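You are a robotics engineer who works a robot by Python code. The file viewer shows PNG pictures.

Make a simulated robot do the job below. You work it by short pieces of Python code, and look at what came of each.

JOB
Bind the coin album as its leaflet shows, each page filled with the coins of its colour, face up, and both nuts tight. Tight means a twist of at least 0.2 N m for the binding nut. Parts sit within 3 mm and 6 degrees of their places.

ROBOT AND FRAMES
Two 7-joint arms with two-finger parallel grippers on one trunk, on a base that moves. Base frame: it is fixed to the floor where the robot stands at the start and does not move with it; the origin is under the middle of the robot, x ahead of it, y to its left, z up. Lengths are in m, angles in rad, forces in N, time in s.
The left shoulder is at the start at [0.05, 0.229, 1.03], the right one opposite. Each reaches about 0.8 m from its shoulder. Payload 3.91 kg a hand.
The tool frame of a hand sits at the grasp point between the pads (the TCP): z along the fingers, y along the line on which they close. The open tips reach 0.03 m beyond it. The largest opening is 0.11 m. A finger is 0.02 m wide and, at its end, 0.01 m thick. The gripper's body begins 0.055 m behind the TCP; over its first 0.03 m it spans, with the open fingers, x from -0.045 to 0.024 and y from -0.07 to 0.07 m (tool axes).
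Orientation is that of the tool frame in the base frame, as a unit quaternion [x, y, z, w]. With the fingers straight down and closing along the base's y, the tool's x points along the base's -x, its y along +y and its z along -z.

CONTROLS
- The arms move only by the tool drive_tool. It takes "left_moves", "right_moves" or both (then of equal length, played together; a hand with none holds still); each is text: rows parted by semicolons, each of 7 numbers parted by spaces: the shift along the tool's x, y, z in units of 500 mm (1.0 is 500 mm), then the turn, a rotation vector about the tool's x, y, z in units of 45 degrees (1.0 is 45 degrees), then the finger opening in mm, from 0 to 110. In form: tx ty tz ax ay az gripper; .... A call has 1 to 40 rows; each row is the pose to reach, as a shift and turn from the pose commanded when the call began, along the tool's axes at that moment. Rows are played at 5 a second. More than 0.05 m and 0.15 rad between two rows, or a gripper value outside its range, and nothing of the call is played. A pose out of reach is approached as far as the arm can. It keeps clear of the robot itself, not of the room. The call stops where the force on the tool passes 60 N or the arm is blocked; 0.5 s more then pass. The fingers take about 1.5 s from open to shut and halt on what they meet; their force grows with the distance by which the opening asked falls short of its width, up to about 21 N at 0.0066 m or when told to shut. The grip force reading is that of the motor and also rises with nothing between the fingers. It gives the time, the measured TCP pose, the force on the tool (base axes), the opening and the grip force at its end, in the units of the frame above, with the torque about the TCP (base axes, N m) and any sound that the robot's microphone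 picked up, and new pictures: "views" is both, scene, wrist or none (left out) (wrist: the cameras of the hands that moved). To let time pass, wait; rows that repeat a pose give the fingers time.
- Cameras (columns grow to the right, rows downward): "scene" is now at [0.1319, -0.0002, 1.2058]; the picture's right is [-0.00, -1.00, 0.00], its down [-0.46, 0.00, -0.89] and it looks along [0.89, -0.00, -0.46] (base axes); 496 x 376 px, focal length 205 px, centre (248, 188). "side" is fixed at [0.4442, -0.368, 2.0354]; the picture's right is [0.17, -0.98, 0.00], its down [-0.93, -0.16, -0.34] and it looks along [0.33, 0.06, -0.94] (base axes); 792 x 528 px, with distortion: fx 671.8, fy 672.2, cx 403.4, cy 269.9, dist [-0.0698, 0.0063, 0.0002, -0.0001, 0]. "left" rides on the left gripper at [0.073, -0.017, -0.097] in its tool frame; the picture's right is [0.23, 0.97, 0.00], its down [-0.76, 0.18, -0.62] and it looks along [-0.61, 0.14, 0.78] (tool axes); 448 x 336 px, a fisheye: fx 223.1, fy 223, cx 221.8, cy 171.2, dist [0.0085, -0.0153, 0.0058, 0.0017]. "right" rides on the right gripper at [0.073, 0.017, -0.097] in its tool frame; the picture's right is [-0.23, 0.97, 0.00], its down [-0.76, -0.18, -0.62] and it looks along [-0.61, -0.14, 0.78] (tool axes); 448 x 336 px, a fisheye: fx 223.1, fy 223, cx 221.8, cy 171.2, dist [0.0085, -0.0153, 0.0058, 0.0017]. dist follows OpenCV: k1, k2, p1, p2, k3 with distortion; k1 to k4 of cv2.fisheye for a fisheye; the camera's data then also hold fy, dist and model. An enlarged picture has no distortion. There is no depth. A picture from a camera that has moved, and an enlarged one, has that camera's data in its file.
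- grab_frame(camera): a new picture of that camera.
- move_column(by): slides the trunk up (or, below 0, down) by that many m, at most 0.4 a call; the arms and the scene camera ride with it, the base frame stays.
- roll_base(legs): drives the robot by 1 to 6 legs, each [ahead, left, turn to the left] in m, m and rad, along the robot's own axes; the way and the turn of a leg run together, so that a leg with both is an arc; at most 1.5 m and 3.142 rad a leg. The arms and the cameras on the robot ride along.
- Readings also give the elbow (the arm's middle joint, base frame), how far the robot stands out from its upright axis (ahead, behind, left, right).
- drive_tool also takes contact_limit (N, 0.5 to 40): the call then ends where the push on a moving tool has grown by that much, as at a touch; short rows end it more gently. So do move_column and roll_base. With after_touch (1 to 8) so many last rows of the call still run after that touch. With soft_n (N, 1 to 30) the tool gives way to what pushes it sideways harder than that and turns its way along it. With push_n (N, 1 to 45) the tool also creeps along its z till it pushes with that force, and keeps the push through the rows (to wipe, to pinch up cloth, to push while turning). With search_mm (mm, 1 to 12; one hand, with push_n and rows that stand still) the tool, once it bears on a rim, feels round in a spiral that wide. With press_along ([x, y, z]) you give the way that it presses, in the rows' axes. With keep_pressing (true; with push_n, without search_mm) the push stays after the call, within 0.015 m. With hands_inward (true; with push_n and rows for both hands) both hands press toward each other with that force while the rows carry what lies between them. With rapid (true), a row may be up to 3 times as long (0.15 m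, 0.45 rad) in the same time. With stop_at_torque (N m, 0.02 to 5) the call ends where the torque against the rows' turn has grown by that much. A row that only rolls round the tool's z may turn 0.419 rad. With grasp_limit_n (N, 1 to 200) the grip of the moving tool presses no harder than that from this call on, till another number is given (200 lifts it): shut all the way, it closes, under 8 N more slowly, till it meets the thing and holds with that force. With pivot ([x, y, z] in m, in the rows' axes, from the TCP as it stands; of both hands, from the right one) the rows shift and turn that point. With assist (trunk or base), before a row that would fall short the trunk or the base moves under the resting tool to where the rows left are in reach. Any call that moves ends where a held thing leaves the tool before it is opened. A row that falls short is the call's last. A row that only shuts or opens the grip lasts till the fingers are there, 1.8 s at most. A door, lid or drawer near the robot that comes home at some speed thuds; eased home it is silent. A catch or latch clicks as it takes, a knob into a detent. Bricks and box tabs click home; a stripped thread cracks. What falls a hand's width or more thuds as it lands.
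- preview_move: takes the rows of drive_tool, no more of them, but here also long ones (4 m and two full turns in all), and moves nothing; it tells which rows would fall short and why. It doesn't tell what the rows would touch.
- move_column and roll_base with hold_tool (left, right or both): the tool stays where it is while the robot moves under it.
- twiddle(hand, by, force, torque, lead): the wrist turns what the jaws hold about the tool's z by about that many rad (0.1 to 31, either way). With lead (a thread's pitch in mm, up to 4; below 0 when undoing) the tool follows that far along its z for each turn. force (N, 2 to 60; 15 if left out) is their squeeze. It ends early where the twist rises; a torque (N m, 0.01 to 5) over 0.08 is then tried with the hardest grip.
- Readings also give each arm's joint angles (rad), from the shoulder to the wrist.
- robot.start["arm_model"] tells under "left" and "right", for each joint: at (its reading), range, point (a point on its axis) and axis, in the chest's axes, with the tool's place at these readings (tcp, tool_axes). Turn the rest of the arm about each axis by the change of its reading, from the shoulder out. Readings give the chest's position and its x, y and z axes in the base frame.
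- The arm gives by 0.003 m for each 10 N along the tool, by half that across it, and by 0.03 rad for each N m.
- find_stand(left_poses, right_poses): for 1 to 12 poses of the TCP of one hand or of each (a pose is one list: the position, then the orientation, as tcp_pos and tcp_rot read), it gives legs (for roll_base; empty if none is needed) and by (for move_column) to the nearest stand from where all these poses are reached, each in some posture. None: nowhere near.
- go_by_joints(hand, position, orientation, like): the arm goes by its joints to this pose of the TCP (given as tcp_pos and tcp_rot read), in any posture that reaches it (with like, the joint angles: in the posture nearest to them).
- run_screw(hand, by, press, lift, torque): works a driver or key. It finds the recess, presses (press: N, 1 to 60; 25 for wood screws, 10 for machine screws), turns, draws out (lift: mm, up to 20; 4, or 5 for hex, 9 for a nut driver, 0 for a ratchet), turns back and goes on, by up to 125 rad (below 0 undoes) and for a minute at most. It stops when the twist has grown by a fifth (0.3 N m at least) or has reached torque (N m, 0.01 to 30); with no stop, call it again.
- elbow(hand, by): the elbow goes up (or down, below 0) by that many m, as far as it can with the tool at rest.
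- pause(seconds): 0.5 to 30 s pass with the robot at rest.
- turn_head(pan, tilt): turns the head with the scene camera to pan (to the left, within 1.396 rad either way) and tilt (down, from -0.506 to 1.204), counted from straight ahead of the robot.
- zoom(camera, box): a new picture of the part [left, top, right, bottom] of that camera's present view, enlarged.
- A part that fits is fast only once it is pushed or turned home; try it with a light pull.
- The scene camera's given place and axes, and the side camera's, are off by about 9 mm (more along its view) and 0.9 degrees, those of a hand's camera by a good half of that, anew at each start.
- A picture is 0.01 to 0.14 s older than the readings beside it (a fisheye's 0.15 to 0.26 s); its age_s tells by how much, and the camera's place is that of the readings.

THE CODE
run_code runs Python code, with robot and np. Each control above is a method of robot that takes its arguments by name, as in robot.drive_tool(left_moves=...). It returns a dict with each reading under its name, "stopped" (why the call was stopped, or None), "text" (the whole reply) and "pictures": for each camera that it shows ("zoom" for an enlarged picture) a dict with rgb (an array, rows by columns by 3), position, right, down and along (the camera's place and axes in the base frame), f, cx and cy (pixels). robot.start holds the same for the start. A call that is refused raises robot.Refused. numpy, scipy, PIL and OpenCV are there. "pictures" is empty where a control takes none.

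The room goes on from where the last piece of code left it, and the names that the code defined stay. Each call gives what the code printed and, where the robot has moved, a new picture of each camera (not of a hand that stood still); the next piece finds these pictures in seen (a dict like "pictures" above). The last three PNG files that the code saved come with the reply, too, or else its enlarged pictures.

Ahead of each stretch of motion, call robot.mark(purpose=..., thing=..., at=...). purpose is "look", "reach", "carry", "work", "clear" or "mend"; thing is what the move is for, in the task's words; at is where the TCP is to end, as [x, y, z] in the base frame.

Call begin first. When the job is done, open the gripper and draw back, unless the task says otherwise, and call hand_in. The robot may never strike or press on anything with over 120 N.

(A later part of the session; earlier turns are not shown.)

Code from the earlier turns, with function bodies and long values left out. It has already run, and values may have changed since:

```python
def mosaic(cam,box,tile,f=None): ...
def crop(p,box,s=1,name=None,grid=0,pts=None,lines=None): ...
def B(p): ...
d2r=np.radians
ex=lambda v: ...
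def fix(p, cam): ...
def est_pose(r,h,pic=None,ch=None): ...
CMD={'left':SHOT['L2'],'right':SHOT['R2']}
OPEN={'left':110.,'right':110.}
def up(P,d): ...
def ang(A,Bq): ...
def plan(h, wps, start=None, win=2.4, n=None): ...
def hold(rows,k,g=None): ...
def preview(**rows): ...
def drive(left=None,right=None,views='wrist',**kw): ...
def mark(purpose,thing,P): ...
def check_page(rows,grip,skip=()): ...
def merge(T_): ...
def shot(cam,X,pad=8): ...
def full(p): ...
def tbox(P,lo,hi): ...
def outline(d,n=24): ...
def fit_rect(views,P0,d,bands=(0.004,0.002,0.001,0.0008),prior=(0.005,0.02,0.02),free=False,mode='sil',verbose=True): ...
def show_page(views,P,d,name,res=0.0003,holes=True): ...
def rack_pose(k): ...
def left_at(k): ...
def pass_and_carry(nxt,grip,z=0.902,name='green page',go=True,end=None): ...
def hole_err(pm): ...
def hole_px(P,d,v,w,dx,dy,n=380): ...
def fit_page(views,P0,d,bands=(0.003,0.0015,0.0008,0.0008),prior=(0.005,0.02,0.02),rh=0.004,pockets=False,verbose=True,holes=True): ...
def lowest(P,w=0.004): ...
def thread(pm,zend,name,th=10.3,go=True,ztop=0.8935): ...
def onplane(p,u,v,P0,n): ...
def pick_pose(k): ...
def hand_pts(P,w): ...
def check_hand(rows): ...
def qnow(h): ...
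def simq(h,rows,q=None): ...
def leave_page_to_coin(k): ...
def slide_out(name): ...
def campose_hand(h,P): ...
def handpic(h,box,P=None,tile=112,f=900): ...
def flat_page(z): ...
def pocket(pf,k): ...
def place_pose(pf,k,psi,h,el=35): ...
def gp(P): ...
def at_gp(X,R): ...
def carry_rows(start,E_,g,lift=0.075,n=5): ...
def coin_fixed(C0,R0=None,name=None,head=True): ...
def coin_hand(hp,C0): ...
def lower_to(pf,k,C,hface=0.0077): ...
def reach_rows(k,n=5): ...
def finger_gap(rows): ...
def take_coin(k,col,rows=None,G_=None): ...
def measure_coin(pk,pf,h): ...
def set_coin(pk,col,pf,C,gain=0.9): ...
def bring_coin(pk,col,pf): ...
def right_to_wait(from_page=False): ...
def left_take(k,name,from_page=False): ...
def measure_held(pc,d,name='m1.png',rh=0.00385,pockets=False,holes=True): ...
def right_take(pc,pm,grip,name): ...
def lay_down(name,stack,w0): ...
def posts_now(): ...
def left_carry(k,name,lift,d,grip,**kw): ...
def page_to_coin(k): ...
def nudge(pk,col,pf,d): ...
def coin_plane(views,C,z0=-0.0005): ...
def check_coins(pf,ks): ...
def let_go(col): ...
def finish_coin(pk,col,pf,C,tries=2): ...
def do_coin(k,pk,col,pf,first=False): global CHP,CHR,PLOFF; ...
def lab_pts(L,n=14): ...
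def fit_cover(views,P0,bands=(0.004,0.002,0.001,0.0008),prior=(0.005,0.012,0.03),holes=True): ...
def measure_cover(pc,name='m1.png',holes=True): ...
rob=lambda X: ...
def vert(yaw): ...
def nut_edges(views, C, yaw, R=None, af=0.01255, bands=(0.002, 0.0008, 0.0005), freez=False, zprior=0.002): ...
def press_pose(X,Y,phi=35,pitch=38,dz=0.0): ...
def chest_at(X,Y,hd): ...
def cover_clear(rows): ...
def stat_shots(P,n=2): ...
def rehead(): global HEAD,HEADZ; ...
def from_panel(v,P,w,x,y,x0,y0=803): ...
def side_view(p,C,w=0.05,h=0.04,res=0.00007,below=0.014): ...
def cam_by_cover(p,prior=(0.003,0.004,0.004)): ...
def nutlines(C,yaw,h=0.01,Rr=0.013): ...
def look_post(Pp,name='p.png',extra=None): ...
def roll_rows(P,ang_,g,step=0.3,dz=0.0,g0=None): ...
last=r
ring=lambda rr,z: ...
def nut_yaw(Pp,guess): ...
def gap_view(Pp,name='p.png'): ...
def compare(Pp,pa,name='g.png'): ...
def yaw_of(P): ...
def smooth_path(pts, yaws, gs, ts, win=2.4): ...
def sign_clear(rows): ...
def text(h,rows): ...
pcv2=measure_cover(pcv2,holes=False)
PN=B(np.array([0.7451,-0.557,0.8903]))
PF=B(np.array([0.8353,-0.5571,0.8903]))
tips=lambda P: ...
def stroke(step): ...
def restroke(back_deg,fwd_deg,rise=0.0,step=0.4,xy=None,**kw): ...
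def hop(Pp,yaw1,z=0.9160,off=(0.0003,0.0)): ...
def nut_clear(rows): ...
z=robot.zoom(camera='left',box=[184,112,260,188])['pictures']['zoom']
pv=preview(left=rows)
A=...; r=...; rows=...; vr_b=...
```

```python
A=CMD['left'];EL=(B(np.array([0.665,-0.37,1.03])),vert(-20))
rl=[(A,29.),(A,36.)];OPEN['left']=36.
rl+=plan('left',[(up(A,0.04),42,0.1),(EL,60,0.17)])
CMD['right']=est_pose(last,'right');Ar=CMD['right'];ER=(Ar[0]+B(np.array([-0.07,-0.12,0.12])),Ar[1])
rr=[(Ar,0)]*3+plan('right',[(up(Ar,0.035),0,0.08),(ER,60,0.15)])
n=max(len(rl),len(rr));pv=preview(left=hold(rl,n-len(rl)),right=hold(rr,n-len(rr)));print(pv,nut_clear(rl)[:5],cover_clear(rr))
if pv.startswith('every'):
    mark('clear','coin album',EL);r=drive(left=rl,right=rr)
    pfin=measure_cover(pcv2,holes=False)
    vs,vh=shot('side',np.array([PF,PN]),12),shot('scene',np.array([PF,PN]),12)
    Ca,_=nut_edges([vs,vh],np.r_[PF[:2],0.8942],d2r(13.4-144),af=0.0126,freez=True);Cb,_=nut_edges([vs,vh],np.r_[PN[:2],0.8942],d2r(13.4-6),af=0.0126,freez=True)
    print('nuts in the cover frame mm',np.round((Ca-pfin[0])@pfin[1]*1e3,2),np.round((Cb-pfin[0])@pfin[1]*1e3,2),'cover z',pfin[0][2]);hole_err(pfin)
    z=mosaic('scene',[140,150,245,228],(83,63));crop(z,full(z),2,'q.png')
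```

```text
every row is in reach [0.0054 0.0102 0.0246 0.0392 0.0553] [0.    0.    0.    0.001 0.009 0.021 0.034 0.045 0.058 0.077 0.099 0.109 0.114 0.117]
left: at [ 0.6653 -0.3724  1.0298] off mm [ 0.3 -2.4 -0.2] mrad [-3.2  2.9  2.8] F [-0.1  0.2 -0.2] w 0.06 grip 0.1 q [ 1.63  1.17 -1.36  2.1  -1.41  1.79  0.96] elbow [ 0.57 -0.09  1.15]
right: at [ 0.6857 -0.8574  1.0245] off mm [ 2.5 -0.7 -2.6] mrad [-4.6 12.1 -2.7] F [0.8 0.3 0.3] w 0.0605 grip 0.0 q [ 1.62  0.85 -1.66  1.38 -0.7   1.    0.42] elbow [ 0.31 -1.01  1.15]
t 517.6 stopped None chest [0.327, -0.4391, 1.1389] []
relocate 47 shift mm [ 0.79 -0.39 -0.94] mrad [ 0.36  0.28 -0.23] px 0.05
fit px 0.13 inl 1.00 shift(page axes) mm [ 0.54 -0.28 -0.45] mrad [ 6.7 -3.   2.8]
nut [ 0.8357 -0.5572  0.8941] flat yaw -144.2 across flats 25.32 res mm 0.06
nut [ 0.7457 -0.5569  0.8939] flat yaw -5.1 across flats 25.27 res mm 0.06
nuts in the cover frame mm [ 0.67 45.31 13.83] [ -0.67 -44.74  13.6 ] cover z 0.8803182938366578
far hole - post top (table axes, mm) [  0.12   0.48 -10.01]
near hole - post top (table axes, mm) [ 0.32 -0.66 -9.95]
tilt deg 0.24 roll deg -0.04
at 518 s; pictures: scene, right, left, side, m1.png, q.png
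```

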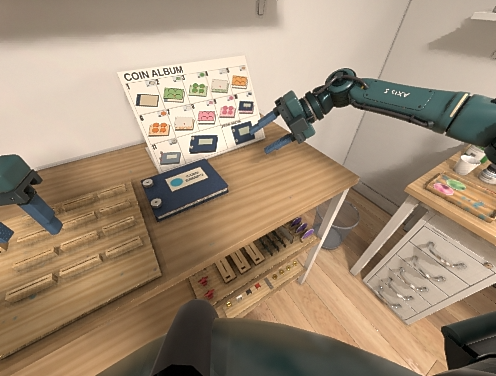

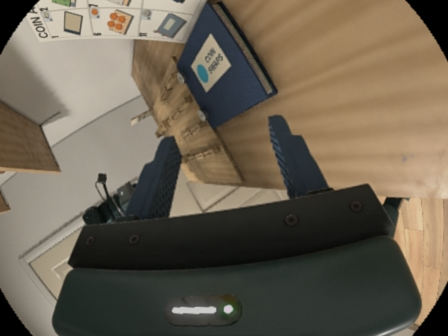

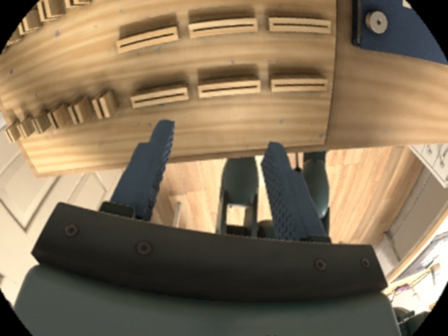

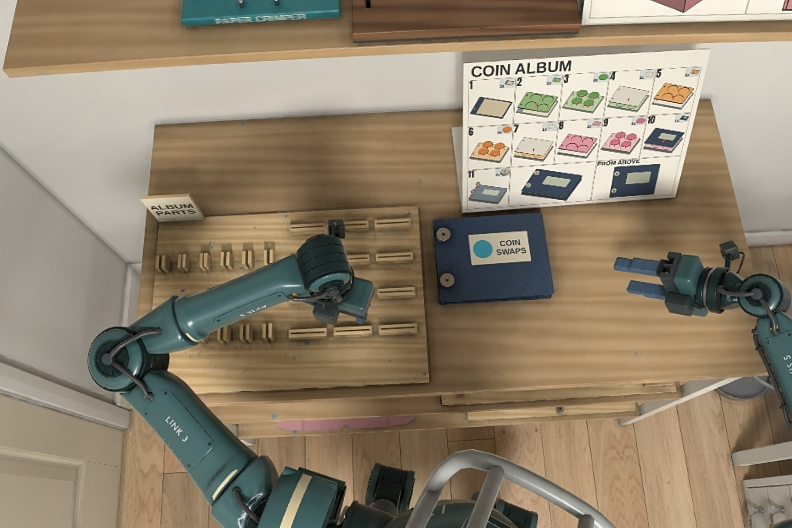

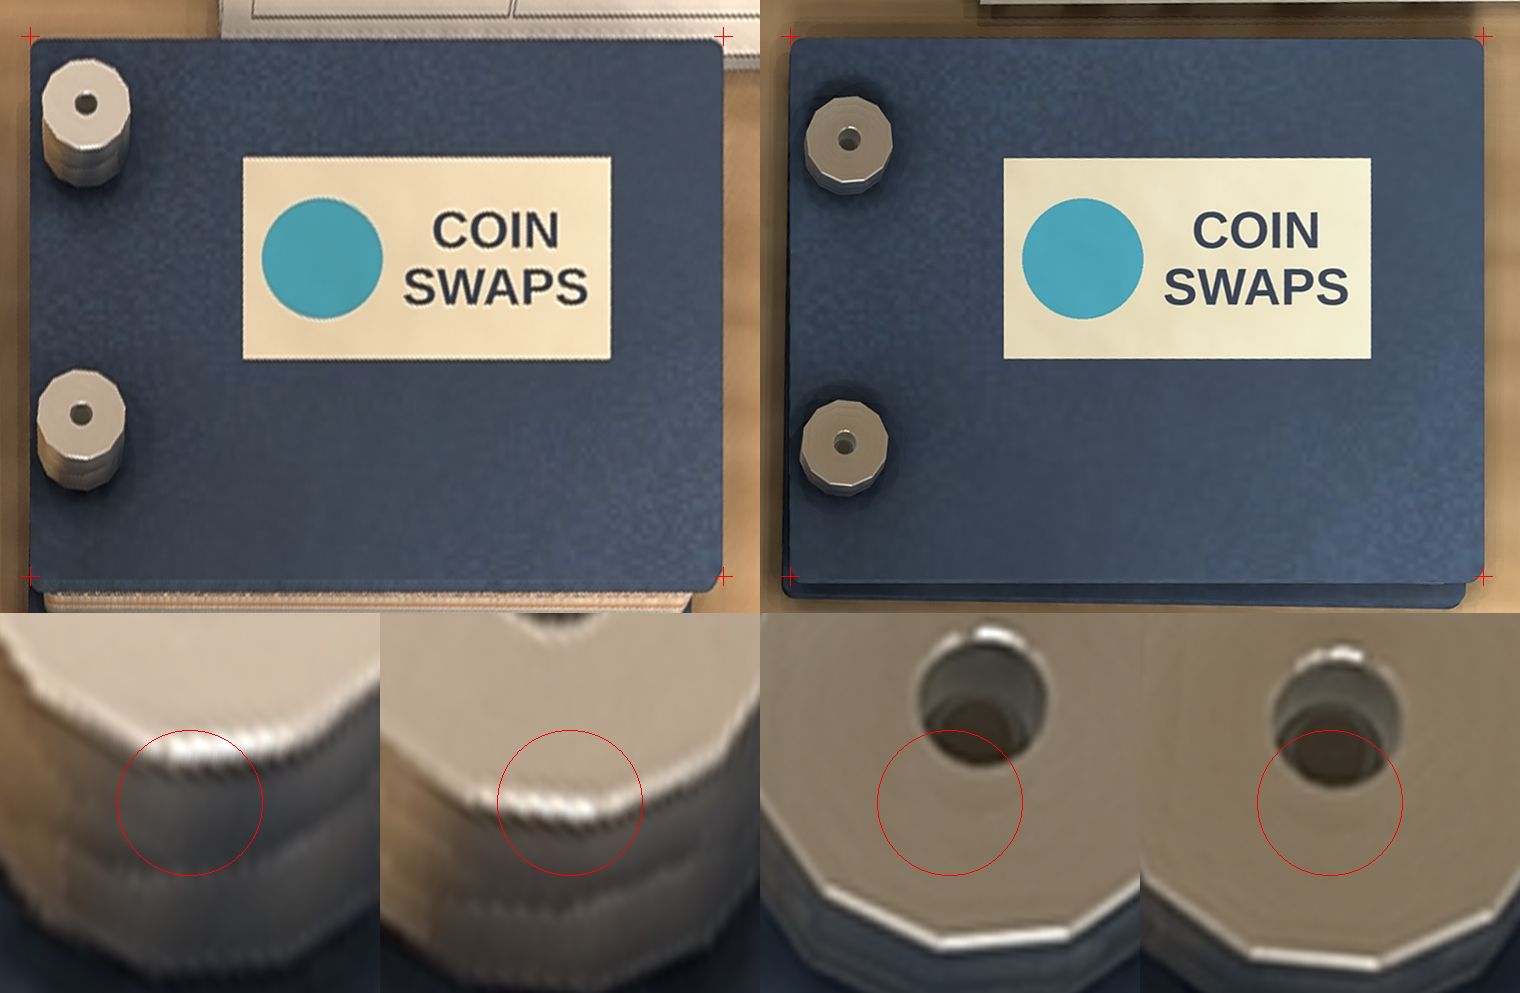

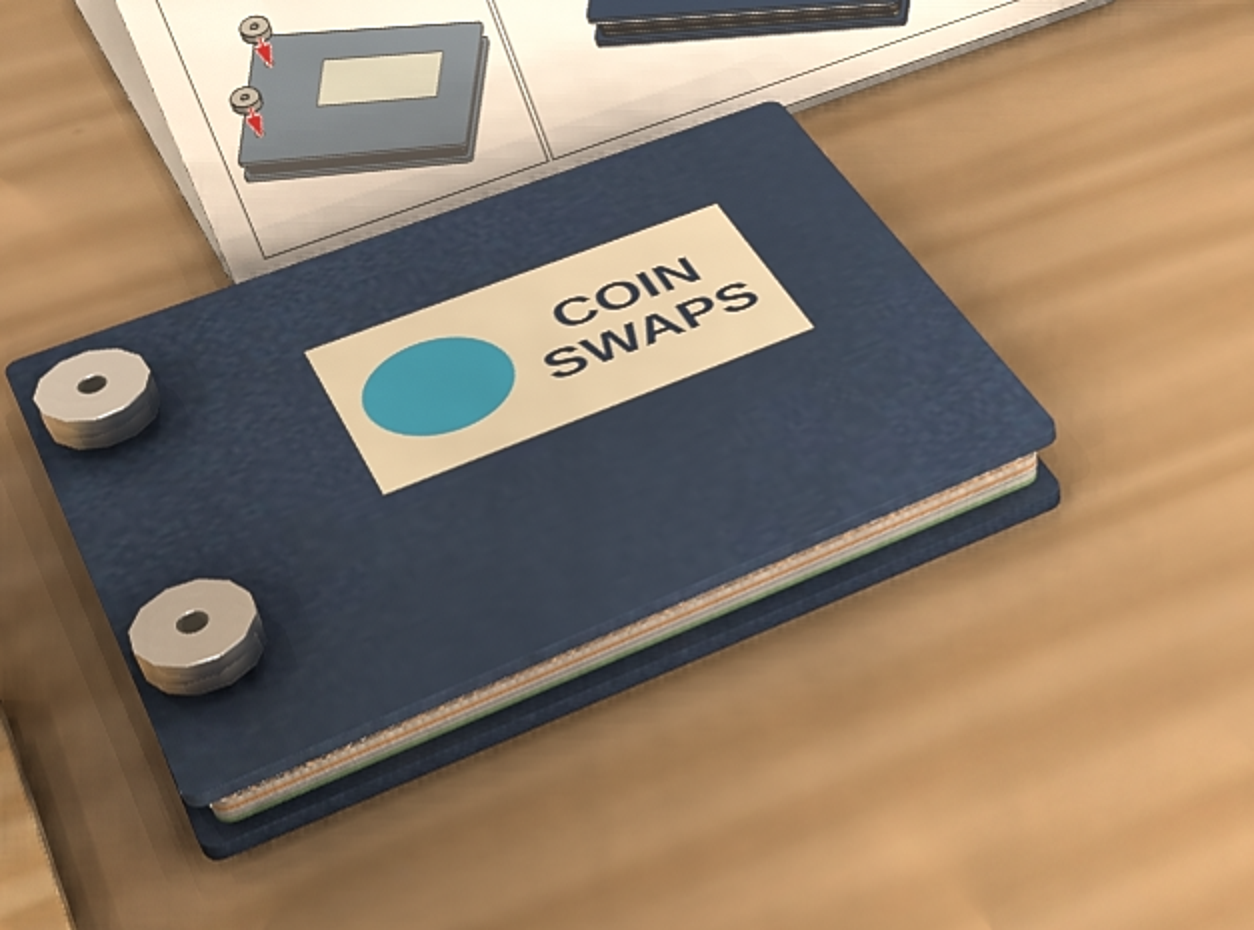

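Request:
hand_in()

```text
Handed in.
```

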